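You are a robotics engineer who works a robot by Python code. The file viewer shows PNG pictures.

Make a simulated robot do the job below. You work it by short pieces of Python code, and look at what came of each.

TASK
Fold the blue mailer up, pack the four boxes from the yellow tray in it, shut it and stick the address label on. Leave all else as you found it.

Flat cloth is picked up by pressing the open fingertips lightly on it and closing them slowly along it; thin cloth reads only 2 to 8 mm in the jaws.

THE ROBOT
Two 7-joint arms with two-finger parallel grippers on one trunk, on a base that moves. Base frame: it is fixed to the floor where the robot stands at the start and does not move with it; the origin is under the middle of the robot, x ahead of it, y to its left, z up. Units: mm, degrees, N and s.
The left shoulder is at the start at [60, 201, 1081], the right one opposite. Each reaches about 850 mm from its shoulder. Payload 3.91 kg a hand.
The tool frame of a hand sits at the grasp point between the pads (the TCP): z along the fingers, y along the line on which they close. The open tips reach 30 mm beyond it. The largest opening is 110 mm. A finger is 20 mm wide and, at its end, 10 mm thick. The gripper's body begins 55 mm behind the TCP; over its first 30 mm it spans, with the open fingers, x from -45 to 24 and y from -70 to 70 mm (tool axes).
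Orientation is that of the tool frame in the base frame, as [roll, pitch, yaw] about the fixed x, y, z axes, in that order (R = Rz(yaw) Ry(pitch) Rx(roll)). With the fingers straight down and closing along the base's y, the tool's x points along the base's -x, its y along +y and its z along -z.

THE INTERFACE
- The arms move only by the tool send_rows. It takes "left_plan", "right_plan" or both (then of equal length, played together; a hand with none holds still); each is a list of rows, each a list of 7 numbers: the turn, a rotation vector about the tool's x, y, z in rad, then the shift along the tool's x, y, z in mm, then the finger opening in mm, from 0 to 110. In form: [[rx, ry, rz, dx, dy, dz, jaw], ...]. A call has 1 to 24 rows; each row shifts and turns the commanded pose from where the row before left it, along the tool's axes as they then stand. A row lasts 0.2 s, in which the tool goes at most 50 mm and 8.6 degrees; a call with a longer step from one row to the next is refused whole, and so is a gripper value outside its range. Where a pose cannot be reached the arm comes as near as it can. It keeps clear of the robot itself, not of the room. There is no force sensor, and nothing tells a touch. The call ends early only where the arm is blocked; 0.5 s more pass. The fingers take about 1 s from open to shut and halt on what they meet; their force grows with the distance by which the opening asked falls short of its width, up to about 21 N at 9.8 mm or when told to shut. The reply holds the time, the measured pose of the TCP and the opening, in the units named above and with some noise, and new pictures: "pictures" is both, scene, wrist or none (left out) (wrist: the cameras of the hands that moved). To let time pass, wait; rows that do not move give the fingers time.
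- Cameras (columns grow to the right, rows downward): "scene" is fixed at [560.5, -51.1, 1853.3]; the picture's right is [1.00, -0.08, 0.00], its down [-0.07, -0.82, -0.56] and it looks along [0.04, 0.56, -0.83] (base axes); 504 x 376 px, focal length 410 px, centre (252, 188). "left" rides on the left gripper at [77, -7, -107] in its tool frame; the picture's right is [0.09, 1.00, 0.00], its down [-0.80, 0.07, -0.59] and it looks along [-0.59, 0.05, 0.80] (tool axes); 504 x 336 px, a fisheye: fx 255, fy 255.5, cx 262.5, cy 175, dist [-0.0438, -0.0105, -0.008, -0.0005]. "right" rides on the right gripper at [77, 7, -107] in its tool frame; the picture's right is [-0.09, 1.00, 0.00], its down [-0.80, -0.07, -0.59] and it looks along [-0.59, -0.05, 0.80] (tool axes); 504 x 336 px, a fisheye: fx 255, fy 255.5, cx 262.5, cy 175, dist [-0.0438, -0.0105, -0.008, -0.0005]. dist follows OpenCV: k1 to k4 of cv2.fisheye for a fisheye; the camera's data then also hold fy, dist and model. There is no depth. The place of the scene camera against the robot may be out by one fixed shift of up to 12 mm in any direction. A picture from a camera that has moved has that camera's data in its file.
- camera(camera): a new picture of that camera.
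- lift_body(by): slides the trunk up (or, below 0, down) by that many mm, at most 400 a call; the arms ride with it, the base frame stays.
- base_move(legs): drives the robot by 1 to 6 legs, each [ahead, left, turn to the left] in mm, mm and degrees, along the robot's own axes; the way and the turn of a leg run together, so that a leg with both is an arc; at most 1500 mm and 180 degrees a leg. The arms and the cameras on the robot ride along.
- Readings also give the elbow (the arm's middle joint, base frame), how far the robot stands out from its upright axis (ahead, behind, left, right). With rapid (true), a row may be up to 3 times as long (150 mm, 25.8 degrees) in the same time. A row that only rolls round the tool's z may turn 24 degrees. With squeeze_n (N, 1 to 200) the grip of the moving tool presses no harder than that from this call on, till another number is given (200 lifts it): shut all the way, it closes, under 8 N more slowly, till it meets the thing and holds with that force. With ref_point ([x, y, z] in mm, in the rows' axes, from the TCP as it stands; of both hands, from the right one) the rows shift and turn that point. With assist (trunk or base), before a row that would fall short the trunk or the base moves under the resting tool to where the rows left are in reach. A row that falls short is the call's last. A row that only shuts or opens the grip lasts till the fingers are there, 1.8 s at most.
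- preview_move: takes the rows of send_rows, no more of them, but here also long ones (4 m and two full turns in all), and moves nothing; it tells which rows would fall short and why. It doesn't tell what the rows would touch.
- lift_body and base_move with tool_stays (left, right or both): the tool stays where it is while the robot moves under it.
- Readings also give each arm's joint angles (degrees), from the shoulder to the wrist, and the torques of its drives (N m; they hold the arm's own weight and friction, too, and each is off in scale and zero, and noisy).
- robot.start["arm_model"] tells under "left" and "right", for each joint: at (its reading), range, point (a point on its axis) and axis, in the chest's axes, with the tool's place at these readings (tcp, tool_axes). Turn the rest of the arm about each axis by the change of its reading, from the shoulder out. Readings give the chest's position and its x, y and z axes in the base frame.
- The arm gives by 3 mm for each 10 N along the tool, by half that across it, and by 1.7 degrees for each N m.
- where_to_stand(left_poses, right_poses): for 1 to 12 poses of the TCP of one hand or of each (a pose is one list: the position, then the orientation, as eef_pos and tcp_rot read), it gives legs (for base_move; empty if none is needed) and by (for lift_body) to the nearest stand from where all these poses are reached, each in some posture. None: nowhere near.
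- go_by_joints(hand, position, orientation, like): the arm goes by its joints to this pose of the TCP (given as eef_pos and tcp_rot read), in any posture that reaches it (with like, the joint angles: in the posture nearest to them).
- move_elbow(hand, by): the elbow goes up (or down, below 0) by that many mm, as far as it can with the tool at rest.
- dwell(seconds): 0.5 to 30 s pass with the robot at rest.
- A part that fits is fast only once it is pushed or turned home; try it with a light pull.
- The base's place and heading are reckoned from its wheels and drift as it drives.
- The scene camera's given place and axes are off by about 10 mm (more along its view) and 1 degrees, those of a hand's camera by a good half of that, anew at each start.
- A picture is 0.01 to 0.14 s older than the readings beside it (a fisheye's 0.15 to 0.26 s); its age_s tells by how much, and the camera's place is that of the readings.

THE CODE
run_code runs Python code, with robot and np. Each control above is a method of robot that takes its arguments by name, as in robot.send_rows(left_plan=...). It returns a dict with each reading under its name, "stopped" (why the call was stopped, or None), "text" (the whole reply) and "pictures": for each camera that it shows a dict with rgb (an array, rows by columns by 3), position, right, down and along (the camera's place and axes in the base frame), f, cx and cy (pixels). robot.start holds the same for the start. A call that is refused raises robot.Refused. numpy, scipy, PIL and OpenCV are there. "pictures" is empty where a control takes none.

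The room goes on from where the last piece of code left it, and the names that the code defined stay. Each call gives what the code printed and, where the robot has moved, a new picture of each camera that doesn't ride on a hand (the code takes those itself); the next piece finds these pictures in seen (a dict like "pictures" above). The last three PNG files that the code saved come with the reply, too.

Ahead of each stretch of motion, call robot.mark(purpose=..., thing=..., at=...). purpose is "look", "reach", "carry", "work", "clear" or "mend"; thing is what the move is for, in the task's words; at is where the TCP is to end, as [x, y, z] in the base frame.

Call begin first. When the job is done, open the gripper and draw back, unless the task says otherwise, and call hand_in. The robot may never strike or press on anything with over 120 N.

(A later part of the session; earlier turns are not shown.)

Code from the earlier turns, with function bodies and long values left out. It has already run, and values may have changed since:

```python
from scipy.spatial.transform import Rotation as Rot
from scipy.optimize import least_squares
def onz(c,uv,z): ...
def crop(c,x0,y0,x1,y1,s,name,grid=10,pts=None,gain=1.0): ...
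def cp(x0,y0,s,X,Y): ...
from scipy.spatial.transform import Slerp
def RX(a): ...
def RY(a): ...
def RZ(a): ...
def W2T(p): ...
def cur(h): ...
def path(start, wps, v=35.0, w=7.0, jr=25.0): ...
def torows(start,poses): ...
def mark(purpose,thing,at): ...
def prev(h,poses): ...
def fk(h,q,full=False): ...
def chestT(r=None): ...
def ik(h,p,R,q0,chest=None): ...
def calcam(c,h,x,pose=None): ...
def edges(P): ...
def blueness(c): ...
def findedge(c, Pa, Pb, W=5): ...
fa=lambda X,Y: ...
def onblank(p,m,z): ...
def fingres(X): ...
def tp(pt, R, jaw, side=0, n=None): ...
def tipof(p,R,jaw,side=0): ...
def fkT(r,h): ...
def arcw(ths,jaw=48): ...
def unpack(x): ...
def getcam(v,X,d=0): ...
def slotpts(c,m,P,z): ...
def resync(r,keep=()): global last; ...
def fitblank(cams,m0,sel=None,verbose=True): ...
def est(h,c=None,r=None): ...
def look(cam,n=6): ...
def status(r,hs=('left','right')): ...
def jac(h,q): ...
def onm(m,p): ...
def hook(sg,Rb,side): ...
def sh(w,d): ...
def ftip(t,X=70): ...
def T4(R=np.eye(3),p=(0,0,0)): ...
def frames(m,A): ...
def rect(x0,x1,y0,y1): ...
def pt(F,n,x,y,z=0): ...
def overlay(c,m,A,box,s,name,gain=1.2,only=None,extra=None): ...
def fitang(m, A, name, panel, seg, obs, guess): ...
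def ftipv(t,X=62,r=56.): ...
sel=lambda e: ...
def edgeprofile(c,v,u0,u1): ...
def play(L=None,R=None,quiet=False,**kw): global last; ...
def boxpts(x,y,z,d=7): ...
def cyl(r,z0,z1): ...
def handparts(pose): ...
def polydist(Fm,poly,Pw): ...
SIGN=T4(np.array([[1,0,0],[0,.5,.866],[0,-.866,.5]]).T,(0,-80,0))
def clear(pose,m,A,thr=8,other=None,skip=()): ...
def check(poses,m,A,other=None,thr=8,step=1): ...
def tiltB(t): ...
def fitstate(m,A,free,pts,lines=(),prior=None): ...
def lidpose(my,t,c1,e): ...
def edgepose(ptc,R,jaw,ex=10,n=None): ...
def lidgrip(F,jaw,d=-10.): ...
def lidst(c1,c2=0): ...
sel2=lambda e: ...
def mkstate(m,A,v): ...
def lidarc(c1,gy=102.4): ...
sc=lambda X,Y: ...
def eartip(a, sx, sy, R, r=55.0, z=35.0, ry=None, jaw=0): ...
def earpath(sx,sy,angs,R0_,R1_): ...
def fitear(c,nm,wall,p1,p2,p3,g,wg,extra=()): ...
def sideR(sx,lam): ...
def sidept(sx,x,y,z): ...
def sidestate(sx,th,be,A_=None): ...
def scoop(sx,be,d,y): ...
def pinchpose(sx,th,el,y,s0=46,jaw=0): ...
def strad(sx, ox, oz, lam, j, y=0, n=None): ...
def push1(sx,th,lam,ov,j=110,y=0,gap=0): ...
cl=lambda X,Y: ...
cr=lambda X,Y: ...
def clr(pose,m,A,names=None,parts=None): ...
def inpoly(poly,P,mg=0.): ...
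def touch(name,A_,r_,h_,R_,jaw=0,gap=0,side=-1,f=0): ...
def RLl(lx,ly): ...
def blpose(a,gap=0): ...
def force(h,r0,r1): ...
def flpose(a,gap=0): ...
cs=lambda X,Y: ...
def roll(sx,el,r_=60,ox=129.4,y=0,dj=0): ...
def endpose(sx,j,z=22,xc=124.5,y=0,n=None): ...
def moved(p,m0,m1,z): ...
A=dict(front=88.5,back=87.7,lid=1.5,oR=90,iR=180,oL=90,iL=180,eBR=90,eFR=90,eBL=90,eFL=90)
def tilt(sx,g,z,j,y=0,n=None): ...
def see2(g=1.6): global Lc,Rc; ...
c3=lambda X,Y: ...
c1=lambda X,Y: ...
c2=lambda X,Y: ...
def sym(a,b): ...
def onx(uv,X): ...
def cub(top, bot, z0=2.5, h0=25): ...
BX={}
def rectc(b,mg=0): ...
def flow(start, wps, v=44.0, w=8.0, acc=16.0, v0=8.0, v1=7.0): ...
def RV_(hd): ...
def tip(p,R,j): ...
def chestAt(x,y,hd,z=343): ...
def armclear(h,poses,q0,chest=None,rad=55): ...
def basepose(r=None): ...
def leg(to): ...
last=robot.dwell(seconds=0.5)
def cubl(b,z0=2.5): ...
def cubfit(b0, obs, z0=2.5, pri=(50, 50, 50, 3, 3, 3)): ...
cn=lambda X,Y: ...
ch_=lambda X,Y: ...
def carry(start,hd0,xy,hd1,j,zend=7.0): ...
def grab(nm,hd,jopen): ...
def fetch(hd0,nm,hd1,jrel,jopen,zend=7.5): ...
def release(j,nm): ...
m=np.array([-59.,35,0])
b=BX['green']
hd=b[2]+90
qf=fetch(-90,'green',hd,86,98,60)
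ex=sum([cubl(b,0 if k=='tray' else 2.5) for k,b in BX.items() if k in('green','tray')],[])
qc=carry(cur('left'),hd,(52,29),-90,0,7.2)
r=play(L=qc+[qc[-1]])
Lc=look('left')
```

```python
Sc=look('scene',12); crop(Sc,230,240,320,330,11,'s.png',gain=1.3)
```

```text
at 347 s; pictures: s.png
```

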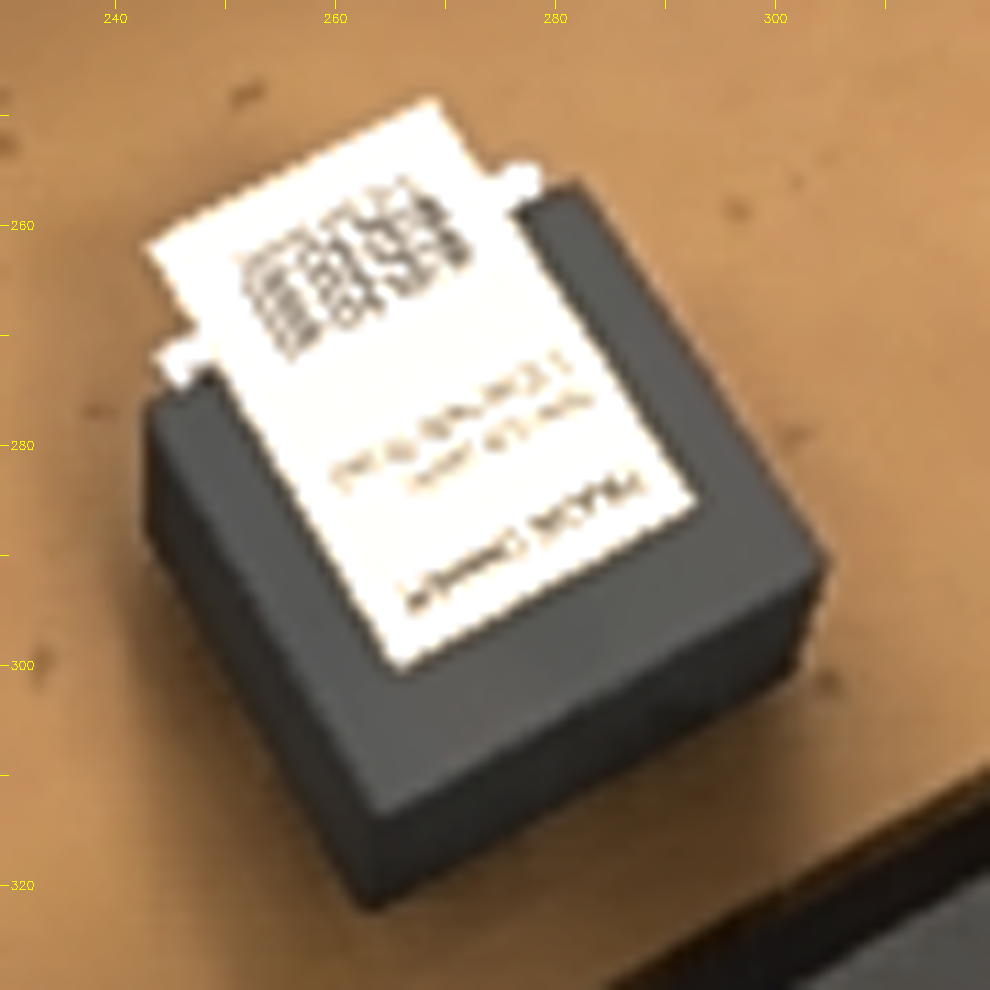

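```python
c1=lambda X,Y:cp(230,240,11,X,Y)
PRN=cub([c1(143,403),c1(580,175),c1(833,563),c1(380,820)],{0:c1(142,535),2:c1(800,672),3:c1(368,915)},0,80)
LAB=onz(Sc,[c1(142,243),c1(435,94),c1(700,500),c1(400,675)],PRN[5]+1); print(LAB, np.linalg.norm(np.diff(np.vstack([LAB,LAB[:1]]),axis=0),axis=1))
print(onz(Sc,[c1(165,370),c1(535,175)],PRN[5]))
```

```text
[105.6 468.9 180.1 117.4 106.5  74.3] 0.6
[[145.2 380.8  75.3]
 [ 66.5 381.   75.3]
 [ 65.9 495.9  75.3]
 [145.  497.6  75.3]] [ 78.8 114.9  79.1 116.8]
[[155.4 410.3  74.3]
 [ 56.4 409.9  74.3]]
at 347 s; pictures: none, as the robot has not moved
```

```python
A.update(front=90,back=83.3,lid=1.5,oR=88.5,oL=88.5,iR=181,iL=181); AB=dict(A)
def lidA(e,tau=0,al=0,back=None):
    bk=AB['back'] if back is None else back; return dict(AB,back=bk,lid=180-e-bk,tuck=tau,dR=al,dL=al)
def frameR(z,x):
    z=np.array(z,float); z/=np.linalg.norm(z); x=np.array(x,float); x-=z*(x@z); x/=np.linalg.norm(x); return np.c_[x,np.cross(z,x),z]
def flap(sx,A_,j=0,psi=30,n=42,s=108,back=0):
    F=frames(m,A_)['dR' if sx>0 else 'dL']; a=np.radians(psi); z=-(np.sin(a)*F[:3,0]+np.cos(a)*F[:3,1])
    return tip((F@np.array([n,s,-1.3,1]))[:3]-back*z,frameR(z,-F[:3,0]),j)
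def tuckp(A_,j=0,r_=38,x=-30,back=0,cam=-1):
    F=frames(m,A_)['tuck']; z=-F[:3,1]; return tip((F@np.array([x,r_,-1.3,1]))[:3]-back*z,frameR(z,cam*F[:3,0]),j)
def RP(pitch,cam):   # pointing away from the robot, pitched down; closing in the YZ plane; camera to +X (1) or -X (-1)
    a=np.radians(pitch); return frameR([0,np.cos(a),-np.sin(a)],[cam,0,0])
def chestclear(h,q,ch):
    pts=fk(h,q,True)[2]; line=np.vstack([np.linspace(pts[3],pts[5],12)]); x,y,z=line.T
    front=180-53*(np.clip(np.abs(y),0,225)/225)**2; d=np.sqrt(np.clip(x-front,0,None)**2+np.clip(np.abs(y)-225,0,None)**2+np.clip(z+166,0,None)**2); return d.min()-55
tests={'left':[tuckp(lidA(95,0)),tuckp(lidA(92,60)),tuckp(lidA(90,112)),flap(-1,lidA(95,60,0)),flap(-1,lidA(92,60,50)),flap(-1,lidA(90,60,98)),flap(-1,lidA(60,60,96,87)),flap(-1,lidA(38,60,96,88)),tip(onm(m,[0,-50,125]),RP(52,1),46),tip(onm(m,[0,-50,125]),RP(52,-1),46)],
 'right':[flap(1,lidA(95,60,0)),flap(1,lidA(92,60,50)),flap(1,lidA(90,60,98)),flap(1,lidA(60,60,96,87)),flap(1,lidA(38,60,96,88)),tip(onm(m,[0,100,45]),RV_(90),90),tip([105,401,76],RP(18,1),0),tip(onm(m,[20,-38,92]),RP(18,1),0)]}
for Y0,zc in((-480,343),(-500,343),(-500,283)):
    ch=chestAt(-59,Y0,0,zc); ch=(ch[0],RZ(0)@np.array([[0,-1,0],[1,0,0],[0,0,1.]])); print(Y0,zc)
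    for h in tests:
        q=np.array([-10,30,-30,90,0,50,-40. if h=='left' else 100.])
        for p in tests[h]:
            q,e=ik(h,p[0],p[1],q,ch); print('  ',h[0],np.round(q).astype(int),round(e),round(chestclear(h,q,ch)))
```

```text
-480 343
   l [-24  69 -18  28  -1  96 -73] 0 319
   l [-70  59 -57 112  15 -13 -67] 0 233
   l [-67 105 -51 105  63 -78 -62] 0 61
   l [ -19   91 -108   53  -71 -113 -119] 0 232
   l [ -42   99 -109   95  -67  -96  -90] 0 178
   l [ -61  111 -111  103  -74  -77  -32] 0 97
   l [-82 116 -78 130 -20 -49 -68] 0 59
   l [ -78  116  -48  126   47  -57 -117] 0 -17
   l [ -94  116  -86  119  -65  -57 -121] 0 76
   l [-72  66 -45 119   4  -8 -47] 0 138
   r [ 2 58 -8 53 17 75 80] 0 345
   r [-17  40 -24  95  31  29 113] 0 354
   r [-57  58 -59 103  46  20 166] 0 286
   r [-25  53 -10 130  29 -60 170] 0 110
   r [  -7   80    0  126   14 -108  170] 0 31
   r [-42 107 -97  52  89  81 170] 10 136
   r [-10 105 -79  26 162   9 170] 11 185
   r [-83  95 -61 123 162  33 170] 76 86
-500 343
   l [-21  79 -23   5   5 107 -74] 0 279
   l [-67  59 -56 108  15 -12 -69] 0 247
   l [-63 104 -51 102  60 -78 -64] 0 79
   l [ -15   92 -113   45  -65 -113 -113] 0 233
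   l [ -39  101 -113   90  -63  -98  -86] 0 168
   l [ -57  113 -116   99  -71  -79  -29] 0 87
   l [-78 116 -81 126 -22 -48 -67] 0 62
   l [ -76  116  -51  123   45  -56 -117] 0 -4
   l [ -90  116  -87  116  -65  -57 -121] 0 76
   l [-69  66 -45 116   3  -7 -48] 0 153
   r [ 2 62 -8 45 17 79 82] 0 334
   r [-16  43 -24  90  31  32 114] 0 362
   r [-54  60 -59  99  45  22 168] 0 295
   r [-26  53 -13 126  28 -57 170] 0 127
   r [  -8   78   -1  123   14 -104  170] 0 51
   r [-38 106 -97  47  90  80 170] 17 144
   r [  1 107 -81   4 162  -1 170] 2 189
   r [-80  95 -62 120 162  33 170] 72 94
-500 283
   l [-22  75 -23   4   5 110 -74] 12 297
   l [-72  54 -62 106  11  -3 -69] 0 290
   l [-69  99 -58 108  57 -71 -61] 0 98
   l [ -16   83 -104   41  -77 -113 -111] 0 269
   l [ -42   91 -111   88  -74  -96  -85] 0 219
   l [ -58  104 -118   96  -80  -81  -29] 0 137
   l [-79 116 -94 128 -37 -55 -56] 0 74
   l [ -83  116  -61  130   32  -49 -103] 0 17
   l [ -89  116 -100  116  -72  -67 -118] 0 76
   l [-73  57 -49 116   0   2 -50] 0 196
   r [ 0 59 -9 41 17 86 85] 0 345
   r [-21  37 -27  88  25  39 122] 0 386
   r [-61  58 -68  96  43  32 170] 0 324
   r [-40  44 -25 128  32 -44 170] 0 164
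   r [-13  67   0 130  18 -99 170] 0 55
   r [ -40  102 -102   48   90   86  170] 16 161
   r [-11 100 -75  25 157   8 170] 0 204
   r [-86  91 -66 124 162  31 170] 55 113
at 347 s; pictures: none, as the robot has not moved
```

```python
s=cur('left'); e=s[0]
ql=flow((s[0],s[1],82),[tip([e[0],e[1],100],RV_(-90),82),tip([-90,40,230],RV_(-130),60),tip([-245,85,335],RV_(-197),50)])
check(ql[3:],m,A,other=[cur('right')],thr=20); prev('left',ql)
release(82,'green')
mark('clear','blue mailer',ql[-1][0])
r=play(L=ql)
ST2=(-55,-470,0); print(leg(ST2))
mark('reach','lid of the blue mailer',[-30,-70,365])
r=robot.base_move(legs=[leg(ST2)]); print(r['stopped'])
last=robot.dwell(seconds=0.5); resync(last); print(basepose(),cur('left')[0],cur('right')[0])
Sc=look('scene',8); Lc=look('left',8); Rc=look('right',8)
overlay(Sc,m,A,(180,70,330,200),6,'s.png',gain=1.4)
overlay(Lc,m,A,(0,0,504,260),2,'l.png',gain=1.3); overlay(Rc,m,A,(0,0,504,336),2,'r.png',gain=1.3)
```

```text
left preview: every row is in reach
left cmd [-245.   85.  365.] err [0.5 0.8 1.7] rot [0.  0.1 0.2] jaw 50.4 q [-48  30  -9  90 -12  74 -45] tq [-3.29, -9.72, 1.29, -6.23, 0.08, 0.11, -0.02]
[-136.65983215776956, -359.2124008265786, 17.58959269992191]
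None
(np.float64(-51.701790618313936), np.float64(-469.2657867260225), np.float64(-0.38959269992190676)) [-25.8 -82.5 366.3] [ 378.4 -189.4  204.7]
at 355 s; pictures: scene, s.png, l.png, r.png
```

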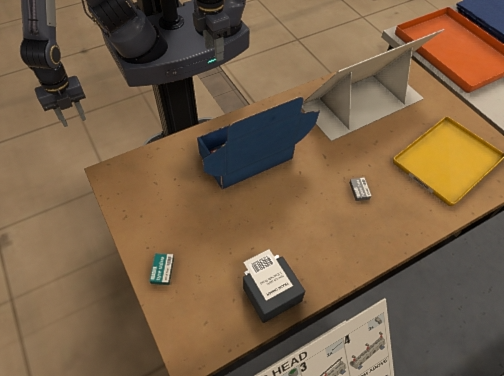

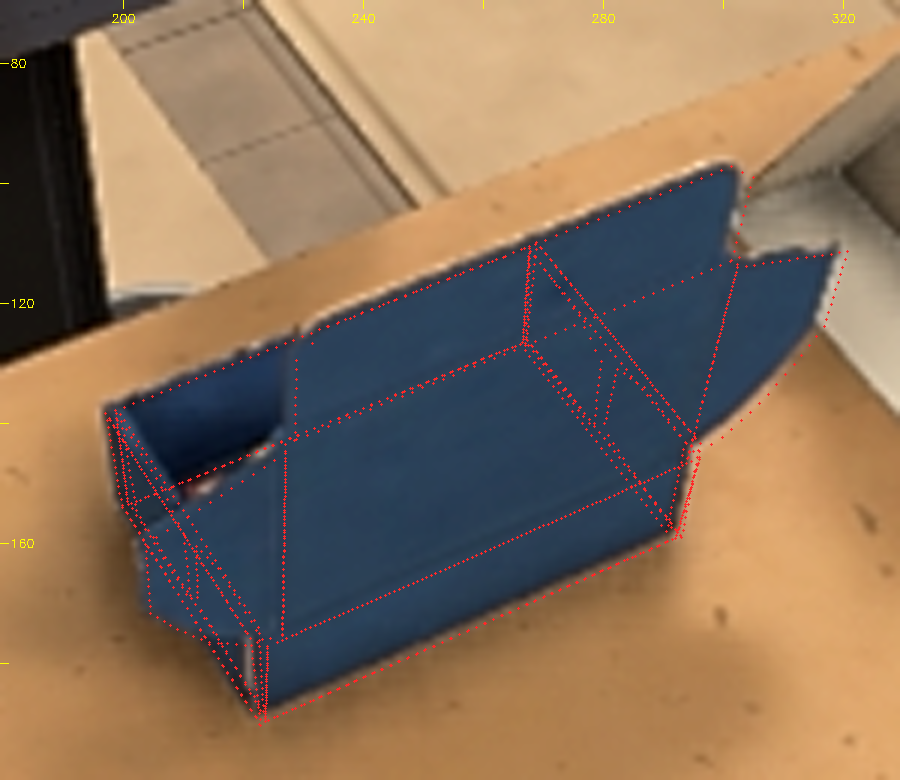

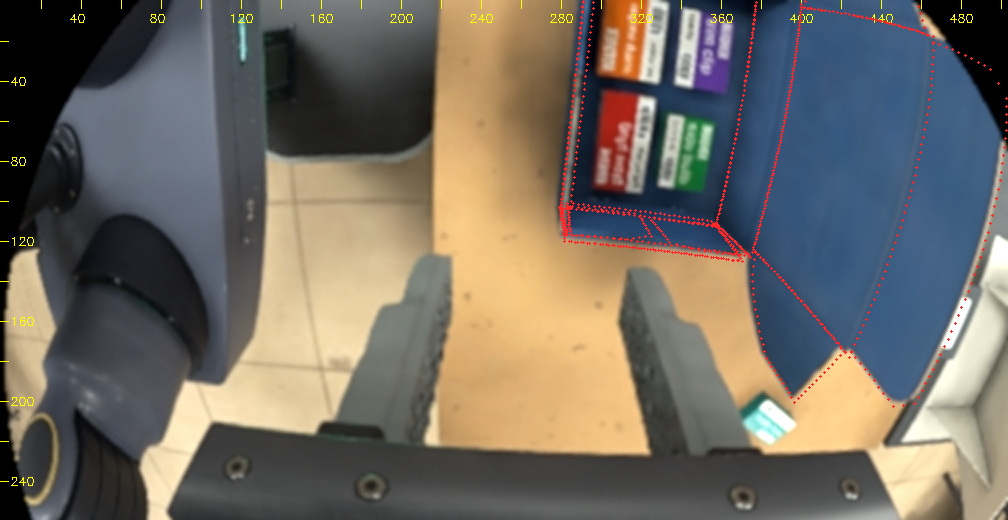

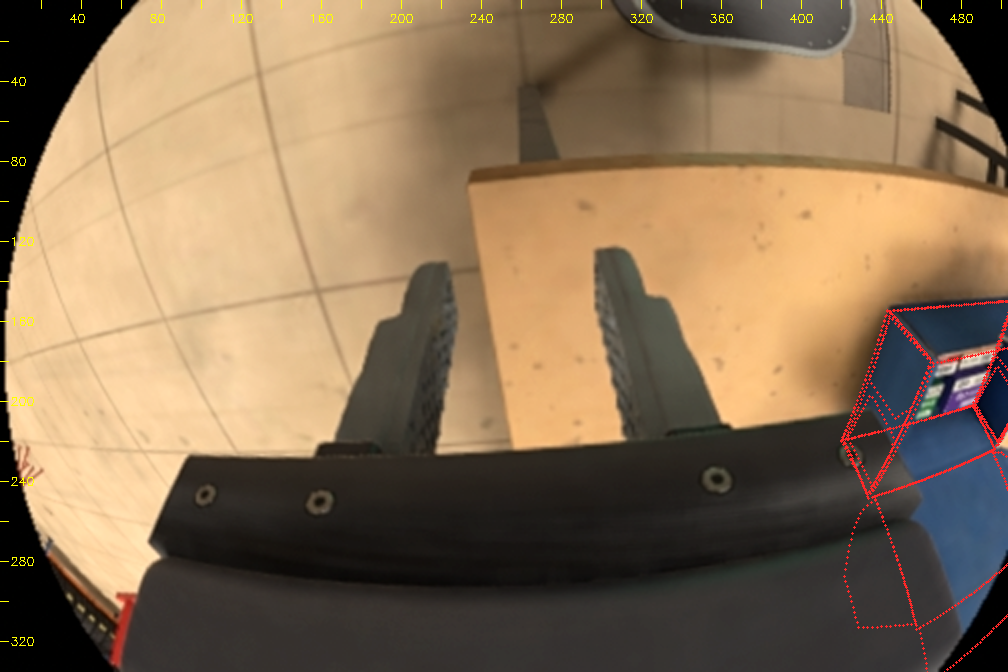

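```python
pts=[(Lc,cl(795,396),'dR',(67.6,129)),(Lc,cl(843,350),'dR',(0,153)),(Lc,cl(749,254),'back',(124.3,76.3)),(Lc,cl(559,238),'oR',(76,-82,-2.6)),(Lc,cl(714,224),'base',(120,81)),
 (Rc,cl(889,308),'oR',(0,-82,-2.6)),(Rc,cl(842,437),'oR',(0,82,-2.6)),(Sc,cp(180,70,6,838,246),'dL',(67.6,129)),(Sc,cp(180,70,6,135,537),'dR',(67.6,129)),(Sc,cp(180,70,6,258,712),'base',(127.5,82)),(Sc,cp(180,70,6,675,530),'base',(-127.5,82))]
lines=[(Lc,cl(955,300),'tuck',(-98,69),(98,69)),(Lc,cl(998,160),'tuck',(-98,69),(98,69)),(Lc,cl(572,60),'front',(-124,76.3,-2.6),(124,76.3,-2.6)),(Sc,cp(180,70,6,500,247),'tuck',(-98,69),(98,69))]
m1,A1=fitstate(m,A,dict(mx=m[0],my=m[1],ma=m[2],back=83.3,lid=1.5,front=90),pts,lines,prior=dict(lid=1,back=3,front=2))
m=m1; A=A1; AB=dict(A); e0=180-A['back']-A['lid']; print(e0)
def tuckp(A_,j=0,r_=40,x=-45,back=0,cam=-1):
    F=frames(m,A_)['tuck']; z=-F[:3,1]; return tip((F@np.array([x,r_,-1.3,1]))[:3]-back*z,frameR(z,cam*F[:3,0]),j)
def flap(sx,A_,j=0,psi=33,n=41,s=111,back=0):
    F=frames(m,A_)['dR' if sx>0 else 'dL']; a=np.radians(psi); z=-(np.sin(a)*F[:3,0]+np.cos(a)*F[:3,1])
    return tip((F@np.array([n,s,-1.3,1]))[:3]-back*z,frameR(z,-F[:3,0]),j)
hl=tuckp(lidA(e0),44,back=44); hr=flap(1,lidA(e0),36,back=46)
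ql=flow(cur('left'),[(hl[0]+[15,-70,8],hl[1],44),hl]); qr=flow(cur('right'),[(hr[0]+[90,-110,25],Slerp([0,1],Rot.from_matrix([cur('right')[1],hr[1]]))(0.7).as_matrix(),36),hr])
print(len(ql),len(qr)); check(ql,m,A,other=qr,thr=12); check(qr,m,A,thr=12)
taus=np.linspace(0,110,16)[1:]; qt=[tuckp(lidA(e0,t)) for t in taus]
for p,t in zip(qt,taus):
    o=clear(p,m,lidA(e0,t),12,flap(1,lidA(e0)),skip=(('f+','tuck'),('f-','tuck')))
    if o: print(round(t),o)
prev('left',ql+[tuckp(lidA(e0))]+qt); 
qfl=[flap(1,lidA(e0,60,a)) for a in np.linspace(0,95,13)]
mm=m.copy(); qcl=[]
for t in np.linspace(0,1,10)[1:]:
    m=mm+[0,55*t,0]; qcl.append(flap(1,lidA(e0+(39-e0)*t,60,95)))
m=mm
prev('right',qr[-3:]+qfl+qcl)
```

```text
{'mx': -60.4, 'my': 29.6, 'ma': 0.3, 'back': 82.3, 'lid': 2.9, 'front': 87.8} rms 1.63 max 5.9
94.86502838239386
8 14
left preview: every row is in reach
right preview: right hand would fall short: row 15, 16, 17, 18 (row 15: the arm would meet the other arm; short by 8.0 mm and 8.0 degrees; another posture of the arm reaches the last pose; with assist the robot looks for a place from which the rows are in reach)
at 355 s; pictures: scene
```

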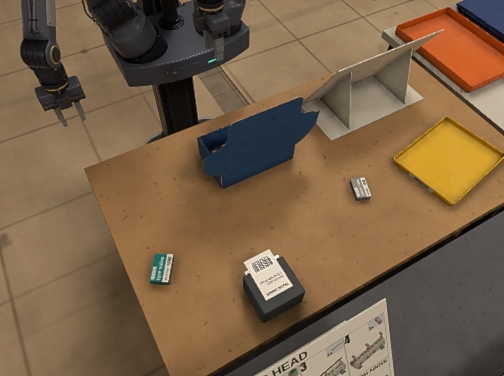

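```python
mark('reach','tuck flap and right dust flap of the lid',tuckp(lidA(e0))[0])
r=play(L=ql,R=qr+[qr[-1]])
Sc=look('scene',8); Lc=look('left',8); Rc=look('right',8)
overlay(Lc,m,A,(0,0,504,260),2,'l.png',gain=1.3); overlay(Rc,m,A,(0,0,504,260),2,'r.png',gain=1.3)
print(W2T(np.array(r['left_elbow'])),W2T(np.array(r['right_elbow'])))
```

```text
left cmd [-106.   145.1  350.9] err [-0.7  0.4  0.7] rot [0.2 0.  0.1] jaw 44.4 q [-22  61  -9  31 -10  98 -72] tq [-7.03, -17.72, 0.63, -6.32, 0.0, 0.22, -0.01]
right cmd [137.7 138.  252. ] err [-0.9 -0.8 -1. ] rot [-0.  -0.   0.1] jaw 36.0 q [ -9  57 -37  55  42  86  69] tq [-8.55, -14.15, -0.48, -6.39, 0.42, 0.51, 0.06]
[-200.5 -137.6  533.5] [ 167.7 -130.2  531.2]
at 359 s; pictures: scene, l.png, r.png
```

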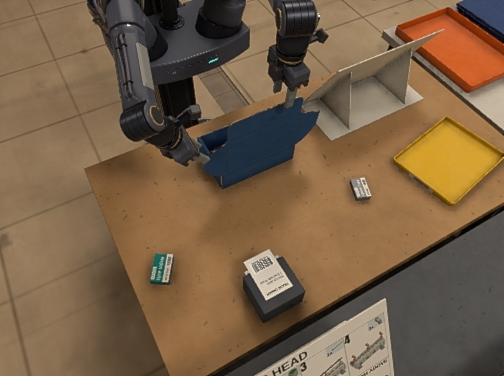

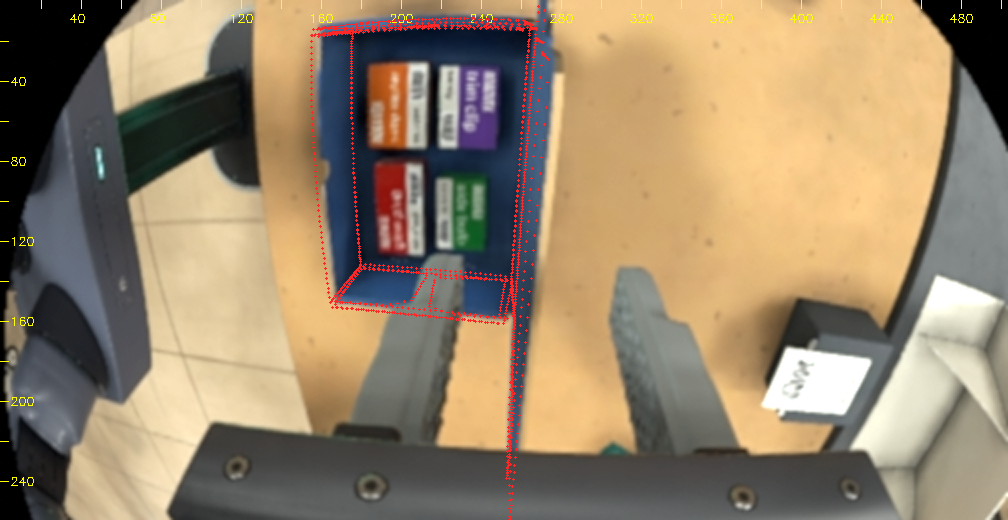

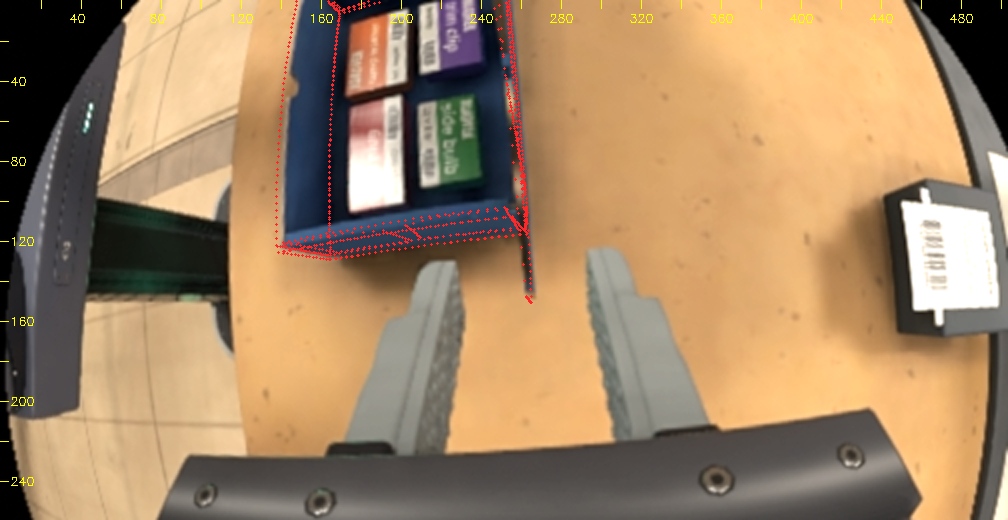

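```python
Rlab,Llab=Rc,Lc
gl=tuckp(lidA(e0),14); gr=flap(1,lidA(e0),14)
r=play(L=path(cur('left'),[(gl[0]+(cur('left')[0]-gl[0])*0.35,gl[1],36,2),gl+(2,)]),R=path(cur('right'),[(gr[0]+(cur('right')[0]-gr[0])*0.35,gr[1],30,2),gr+(2,)]),quiet=True)
r=play(L=[(gl[0],gl[1],0)],R=[(gr[0],gr[1],0)],squeeze_n=15)
assert 1<r['left_gripper_width']<5 and 1<r['right_gripper_width']<5
mark('work','tuck flap of the lid',qt[-1][0])
r=play(L=qt); print(W2T(np.array(r['left_elbow'])))
last=robot.dwell(seconds=7); status(last)
Sc=look('scene',8); Lc=look('left',8); Rc=look('right',8); A=lidA(e0,110)
overlay(Sc,m,A,(170,60,330,200),6,'s.png',gain=1.4)
overlay(Lc,m,A,(0,0,504,260),2,'l.png',gain=1.3); overlay(Rc,m,A,(0,0,504,260),2,'r.png',gain=1.3)
```

```text
left cmd [-106.   141.4  307.1] err [-1.2 -0.2  0. ] rot [-0.1  0.  -0.1] jaw 2.2 q [-22  60  -9  41 -10  90 -71] tq [-7.35, -18.72, 0.47, -5.78, -0.05, 0.27, 0.05]
right cmd [112.7 134.6 213.6] err [-1.7 -0.5 -0.8] rot [-0.  -0.1  0.2] jaw 2.5 q [-11  60 -36  59  43  79  68] tq [-7.6, -15.04, -1.04, -5.83, 0.28, 0.12, 0.0]
left cmd [-105.6   66.2  220.4] err [-0.8  0.8  0. ] rot [-0.8  0.1 -0. ] jaw 2.8 q [-62  95 -47 113  51 -79 -62] tq [-5.03, -16.16, -6.26, -0.48, 0.61, -1.74, 0.08]
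[  36.9 -254.7  418.4]
left cmd [-105.6   66.2  220.4] err [-1.   0.7  0.2] rot [-0.7  0.1  0. ] jaw 2.8 q [-62  95 -47 113  51 -79 -62] tq [-5.38, -15.38, -5.96, -1.04, 0.61, -1.81, 0.01]
right cmd [112.7 134.6 213.6] err [ 0.2  0.1 -0.6] rot [ 0.2 -0.   0. ] jaw 2.5 q [-11  60 -36  59  43  79  67] tq [-9.79, -13.19, 0.03, -4.92, 0.38, 0.88, 0.02]
at 374 s; pictures: scene, s.png, l.png, r.png
```

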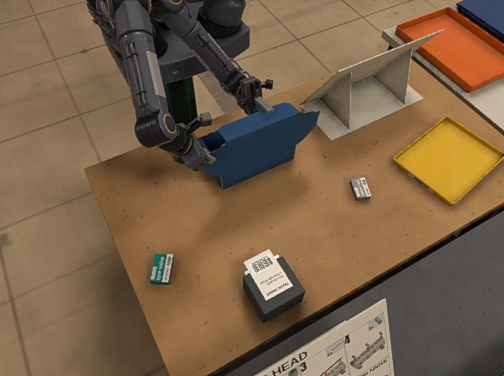

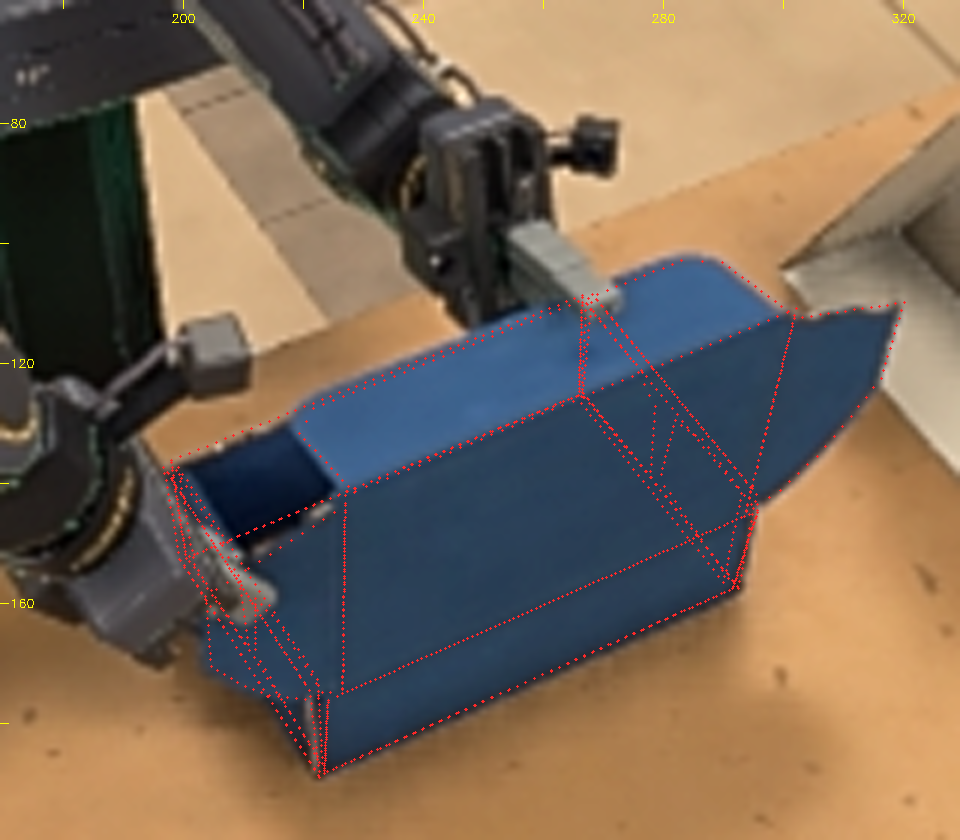

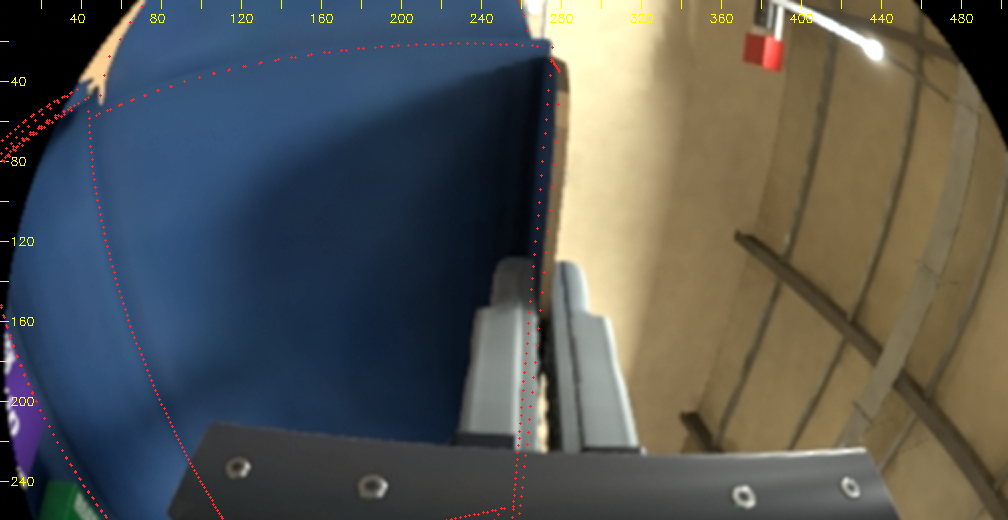

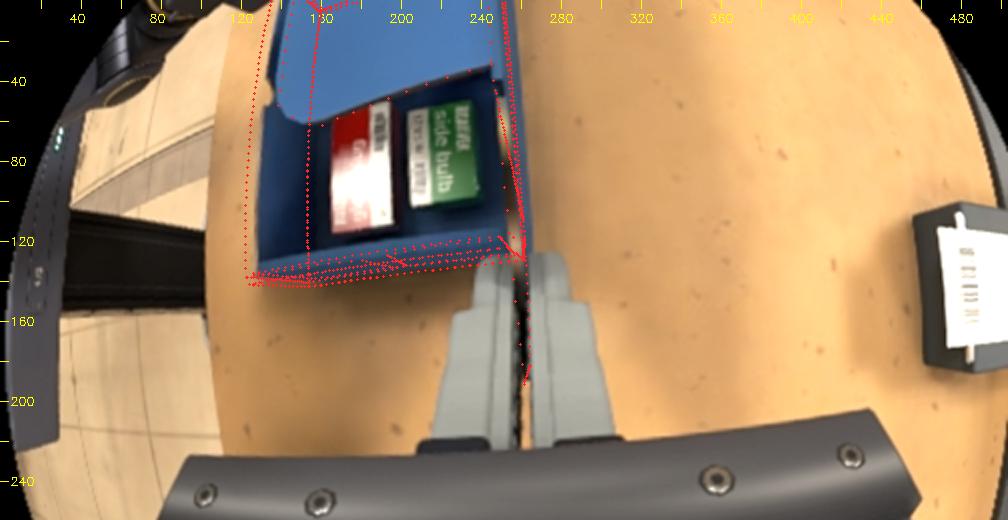

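```python
hl=flap(-1,lidA(e0),36,back=46); A=lidA(e0,63)
q1=path(cur('left'),[tuckp(lidA(e0,104),30)+(1,),tuckp(lidA(e0,82),44,back=18)+(3,)])
w=[tuckp(lidA(e0,62),44,back=52,x=-62),tip([-190,45,283],RX(30)@RV_(-125),36),tip([-232,88,272],RY(-16)@RX(8)@RV_(-62),36),hl]
q2=flow(q1[-1],w,v0=35)
print(len(q1),len(q2)); check(q2,m,A,other=[cur('right')],thr=14)
print(min(min(clr(p,m,A,names=()).values()) for p in q2))
q3=[flap(-1,lidA(e0,63,a)) for a in np.linspace(0,95,13)]
print([round(min(clr(p,m,A,names=()).values())) for p in q3])
for p,a in zip(q3,np.linspace(0,95,13)):
    o=clear(p,m,lidA(e0,63,a),12,flap(1,lidA(e0,63,a)),skip=(('f+','dL'),('f-','dL')))
    if o: print(round(a),o)
prev('left',q1+q2)
```

```text
4 29
26 ['body-SIGN 25']
27 ['body-SIGN 22']
28 ['body-SIGN 22']
21.604915366012168
[20, 26, 29, 30, 27, 22, 16, 26, 42, 58, 75, 88, 99]
0 ['body-SIGN 20']
40 ['body-SIGN 22']
48 ['body-SIGN 16']
79 ['body-tuck 12']
87 ['body-tuck 8']
95 ['body-tuck 2']
left preview: every row is in reach
at 374 s; pictures: scene
```

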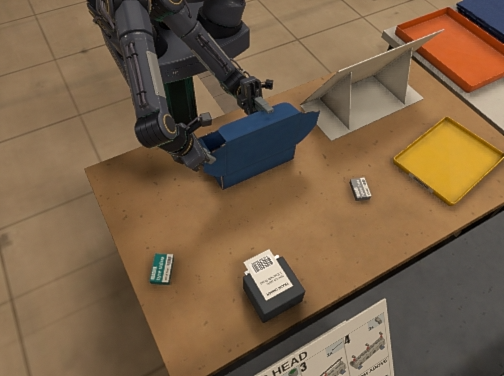

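```python
mark('reach','left dust flap of the lid',flap(-1,lidA(e0))[0])
r=play(L=q1+q2+[q2[-1]]); print(W2T(np.array(r['left_elbow'])))
Sc=look('scene',8); Lc=look('left',8); Rc=look('right',8)
sg=[[ (SIGN@np.array([x,y,0,1.]))[:3] for x,y in rect(-762,-339,0,302)]]
overlay(Sc,m,A,(170,40,360,200),5,'s.png',gain=1.4,extra=sg)
overlay(Lc,m,A,(0,0,504,260),2,'l.png',gain=1.1,extra=sg); overlay(Rc,m,A,(0,0,504,260),2,'r.png',gain=1.3)
```

```text
left cmd [-259.7  135.9  252. ] err [-1.8  0.5 -0.3] rot [0.  0.1 0.1] jaw 36.1 q [-16  66 -68  56  67  97  59] tq [-7.02, -17.37, -2.77, -4.46, 0.51, 0.51, -0.01]
[-217.5 -113.9  499.8]
at 383 s; pictures: scene, s.png, l.png, r.png
```

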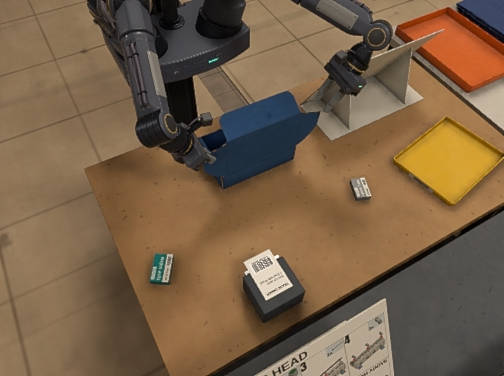

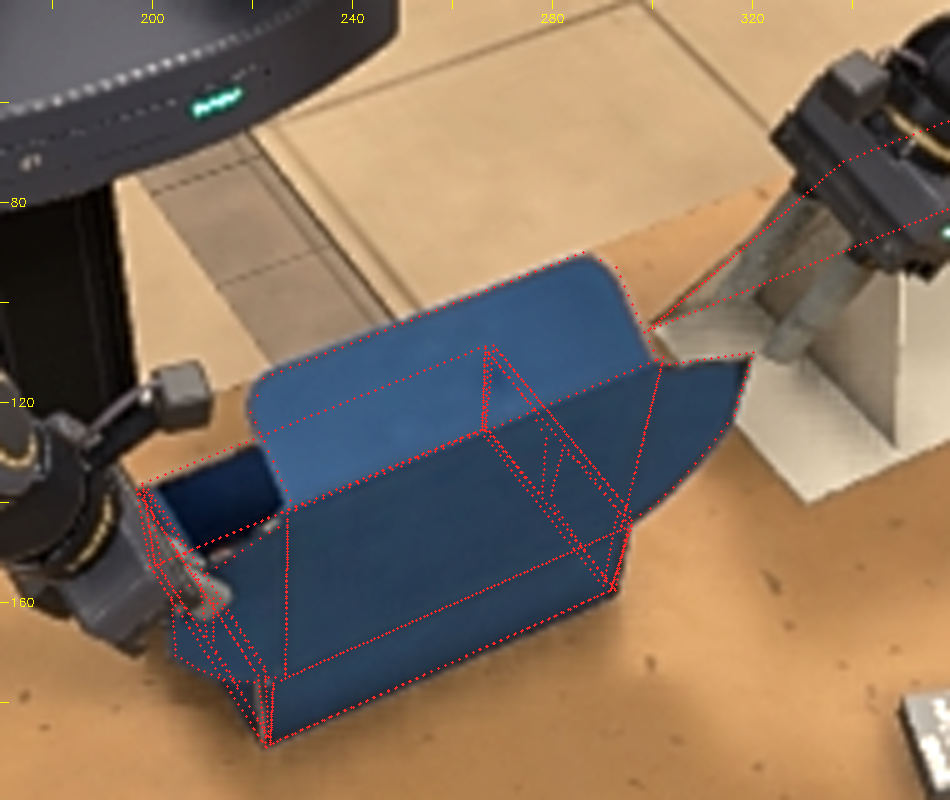

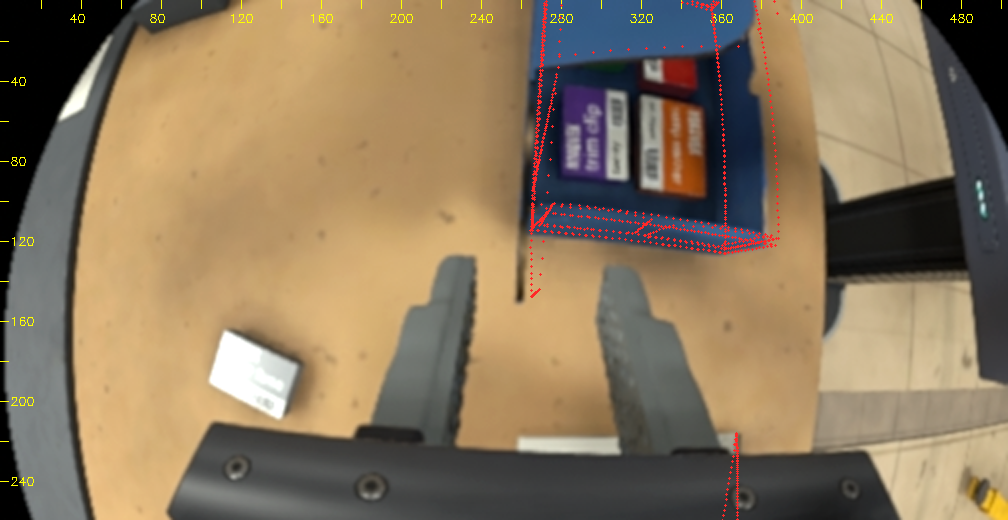

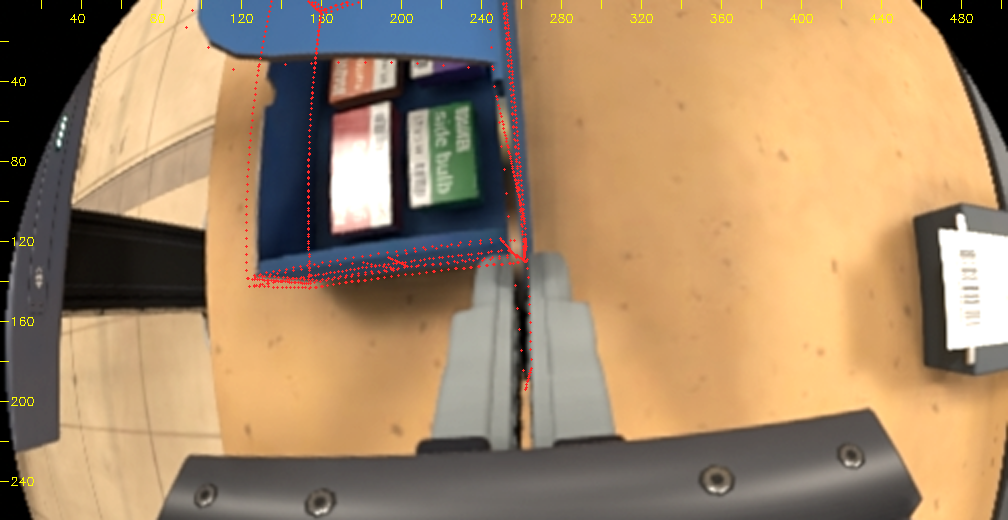

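```python
m=np.array([-60.4,31.0,-0.2]); AB['front']=91
gl=flap(-1,lidA(e0),14)
r=play(L=path(cur('left'),[(gl[0]+(cur('left')[0]-gl[0])*0.35,gl[1],30,2),gl+(2,)]),quiet=True)
r=play(L=[(gl[0],gl[1],0)])
als=np.r_[3,8,np.linspace(15,90,11),94,96]
mm=m.copy(); FL=[flap(-1,lidA(e0,63,a)) for a in als]; FR=[flap(1,lidA(e0,63,a)) for a in als]; SA=[lidA(e0,63,a) for a in als]; SM=[mm]*len(als)
ts=np.array([.04,.12,.24,.37,.5,.63,.76,.87,.95,1])
for t in ts:
    m=mm+[0,55*t,0]; a_=lidA(e0+(39-e0)*t,63,96); FL.append(flap(-1,a_)); FR.append(flap(1,a_)); SA.append(a_); SM.append(m)
m=mm
for i in range(len(als),len(FL)):
    o=clear(FL[i],SM[i],SA[i],12,FR[i],skip=(('f+','dL'),('f-','dL'),('body','tuck')))
    if o: print(i,o)
idx=np.unique(np.linspace(0,len(FL)-1,24).round().astype(int))
print(robot.preview_move(left_plan=torows(cur('left'),[FL[i] for i in idx]),right_plan=torows(cur('right'),[FR[i] for i in idx]))['text'])
```

```text
left cmd [-233.7  135.7  213.6] err [-0.3 -0.2  0.4] rot [-0.1  0.1  0.3] jaw 2.3 q [-18  69 -66  59  68  92  58] tq [-8.84, -17.26, -2.4, -4.68, 0.84, 0.88, -0.02]
left hand would fall short: row 18, 19, 21, 22, 23, 24 (row 18: the arm would meet the other arm; short by 6.0 mm and 3.0 degrees; another posture of the arm reaches the last pose; with assist the robot looks for a place from which the rows are in reach)
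right hand would fall short: row 19 (row 19: the arm would meet the other arm; short by 8.0 mm and 4.0 degrees; another posture of the arm reaches the last pose; with assist the robot looks for a place from which the rows are in reach)
at 386 s; pictures: scene
```

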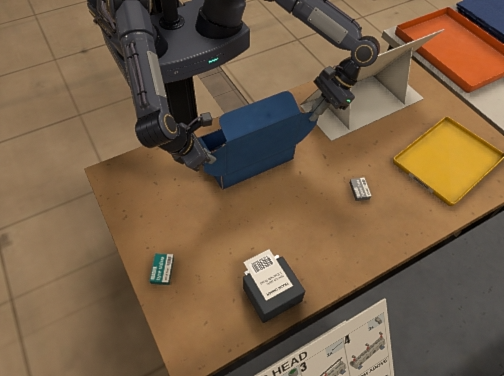

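```python
def iks(h,p,R,q0,sw,ch=None,lim=False):
    cp_,cR=ch or chestT(); pl=cR.T@(np.array(p,float)-cp_); Rl=cR.T@R; sg=1 if h=='left' else -1
    def f(q):
        P,Q,pts=fk(h,q,True); u=pts[5]-pts[1]; u/=np.linalg.norm(u); up=np.array([0,0,1.])-u*u[2]; up/=np.linalg.norm(up); out=np.cross(up,u)*sg
        d=pts[3]-pts[1]; a=np.degrees(np.arctan2(d@out,d@up))
        return np.r_[P-pl,np.degrees(Rot.from_matrix(Q@Rl.T).as_rotvec())*3,(a-sw)*2]
    s=least_squares(f,q0); pts=fk(h,s.x,True)[2]@cR.T+cp_; return s.x,np.linalg.norm(s.fun),pts[3]
for sw in(-30,0,20,40,60):
    q=np.array(last['right_joint angles']); print('swivel out',sw)
    for i in range(len(FR)):
        q,e,el=iks('right',FR[i][0],FR[i][1],q,sw)
        if i in(0,7,11,14,17,19,21,24): print('  ',i,np.round(q).astype(int),round(e),np.round(el).astype(int))
```

```text
swivel out -30
   0 [-19  65 -57  62  61  85  63] 0 [ 105 -120  509]
   7 [-43  57 -65  97  75  51  90] 0 [  33 -202  581]
   11 [-56  58 -64 104  67  30 130] 0 [  -9 -247  592]
   14 [-59  59 -62 102  47  25 164] 0 [ -24 -259  590]
   17 [-63  61 -60 115 125  11  91] 0 [ -39 -273  587]
   19 [-61  67 -52 123 190  32  36] 0 [ -62 -260  559]
   21 [-56  79 -43 125 207  58  31] 0 [ -88 -226  497]
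   24 [-51  92 -37 118 220  78  31] 0 [-101 -197  419]
swivel out 0
   0 [ -6  56 -24  62  34  73  73] 0 [ 188 -133  532]
   7 [-24  41 -32  97  42  31 109] 0 [ 154 -209  614]
   11 [-36  41 -31 104  -3  15 186] 0 [ 117 -230  626]
   14 [-39  43 -29 102 -31  21 229] 0 [  99 -229  623]
   17 [ -41   44  -28  115 -115   17  316] 0 [  91 -232  623]
   19 [ -38   51  -24  123 -148   43  353] 0 [  69 -203  596]
   21 [ -34   66  -20  125 -153   71  364] 0 [  38 -154  531]
   24 [ -29   81  -18  118 -152   93  369] 0 [  16 -119  448]
swivel out 20
   0 [ 5 54  0 62 14 69 84] 0 [ 244 -140  522]
   7 [ -2  37   0  97   1  25 140] 0 [ 238 -209  599]
   11 [-12  37   0 104 -56  24 229] 0 [ 202 -212  611]
   14 [-17  40   1 102 -65  33 253] 0 [ 181 -204  608]
   17 [ -17   40    1  115 -111   33  300] 0 [ 179 -202  607]
   19 [ -17   48    1  123 -143   53  333] 0 [ 161 -170  579]
   21 [ -15   63   -1  125 -156   79  347] 0 [ 130 -121  516]
   24 [ -13   78   -4  118 -163  100  353] 0 [107 -88 435]
swivel out 40
   0 [17 56 24 62 -8 68 95] 0 [ 294 -145  493]
   7 [ 20  41  31  97 -40  30 172] 0 [ 311 -206  557]
   11 [ 11  41  32 104 -78  39 241] 0 [ 277 -192  567]
   14 [  4  44  31 102 -82  48 260] 0 [ 252 -177  564]
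   17 [   6   45   30  115 -113   49  290] 0 [ 256 -175  559]
   19 [   5   52   26  123 -142   64  316] 0 [ 243 -146  530]
   21 [   3   65   18  125 -162   86  330] 0 [ 217 -105  470]
   24 [   4   79   11  118 -176  103  335] 0 [195 -80 396]
swivel out 60
   0 [ 27  61  47  62 -28  71 106] 0 [ 332 -147  448]
   7 [ 35  50  55  97 -66  43 188] 0 [ 366 -199  493]
   11 [ 26  52  55 104 -91  55 244] 0 [ 331 -173  500]
   14 [ 19  54  54 102 -94  64 260] 0 [ 303 -153  498]
   17 [  21   55   53  115 -118   65  281] 0 [ 313 -153  487]
   19 [  21   62   45  123 -145   75  300] 0 [ 307 -134  455]
   21 [  20   72   34  125 -169   90  312] 0 [ 288 -108  400]
   24 [  20   84   25  118 -189  102  317] 0 [270 -95 337]
at 386 s; pictures: none, as the robot has not moved
```

```python
def sched(key,slide=55,psi=None):
    global m
    mm=m.copy(); FL=[];FR=[];SA=[];SM=[]
    for a,e in key:
        m=mm+[0,slide*np.clip((e0-e)/(e0-39),0,1),0]; a_=lidA(e,63,a); FL.append(flap(-1,a_)); FR.append(flap(1,a_)); SA.append(a_); SM.append(m)
    m=mm; return FL,FR,SA,SM
def prev2(FL,FR):
    idx=np.unique(np.linspace(0,len(FL)-1,24).round().astype(int))
    print(robot.preview_move(left_plan=torows(cur('left'),[FL[i] for i in idx]),right_plan=torows(cur('right'),[FR[i] for i in idx]))['text'])
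def keys(a1,e1,a2,e2):
    k=[(a,e0+(e1-e0)*(a/a1)**2) for a in np.linspace(0,a1,12)[1:]]
    k+=list(zip(np.linspace(a1,a2,6)[1:],np.linspace(e1,e2,6)[1:]))
    es=np.linspace(e2,39,9)[1:]; k+=list(zip(np.interp(-es,[-e2,-e2+10],[a2,93]),es)); return k
for K in((80,90,88,72),(72,88,86,72),(65,82,86,72),(80,85,86,72),(86,92,88,72)):
    print(K); prev2(*sched(keys(*K))[:2])
```

```text
(80, 90, 88, 72)
every row is in reach
(72, 88, 86, 72)
every row is in reach
(65, 82, 86, 72)
left hand would fall short: row 19 (row 19: the arm would meet the other arm; short by 5.0 mm and 2.0 degrees; another posture of the arm reaches the last pose; with assist the robot looks for a place from which the rows are in reach)
(80, 85, 86, 72)
every row is in reach
(86, 92, 88, 72)
every row is in reach
at 386 s; pictures: scene
```

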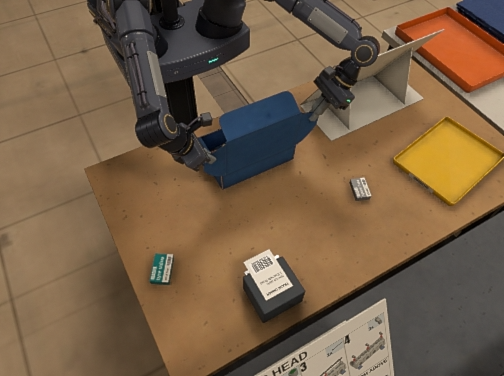

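```python
FL,FR,SA,SM=sched(keys(80,90,88,72)); print([round(min(clr(p,m,A,names=()).values())) for p in FL[:12]])
mark('work','dust flaps of the lid',FL[15][0])
r=play(L=FL[:16]+[FL[15]],R=FR[:16]+[FR[15]]); print(W2T(np.array(r['left_elbow'])),W2T(np.array(r['right_elbow'])))
Sc=look('scene',8); Lc=look('left',8); Rc=look('right',8)
overlay(Sc,SM[15],SA[15],(170,60,330,210),6,'s.png',gain=1.4)
overlay(Lc,SM[15],SA[15],(0,0,504,260),2,'l.png',gain=1.3); overlay(Rc,SM[15],SA[15],(0,0,504,260),2,'r.png',gain=1.3)
prev2(FL[16:],FR[16:])
```

```text
[26, 30, 31, 30, 25, 18, 18, 32, 46, 61, 77, 81]
left cmd [-180.    48.7  189.8] err [ 0.2 -0.1  2.9] rot [-0.   0.  -0.1] jaw 2.3 q [ -7  40   5 124  34 -41 140] tq [-3.88, -9.88, 1.59, -1.84, -0.09, -0.39, 0.1]
right cmd [ 59.2  47.8 189.8] err [-1.3  1.2 -0.8] rot [-0.1 -0.1  0. ] jaw 2.6 q [ -7  43   8 122  38 -44 137] tq [-7.05, -10.38, 2.04, -3.22, -0.48, -1.0, 0.08]
[-318.1 -192.6  592.7] [ 208.  -185.2  586.3]
every row is in reach
at 391 s; pictures: scene, s.png, l.png, r.png
```

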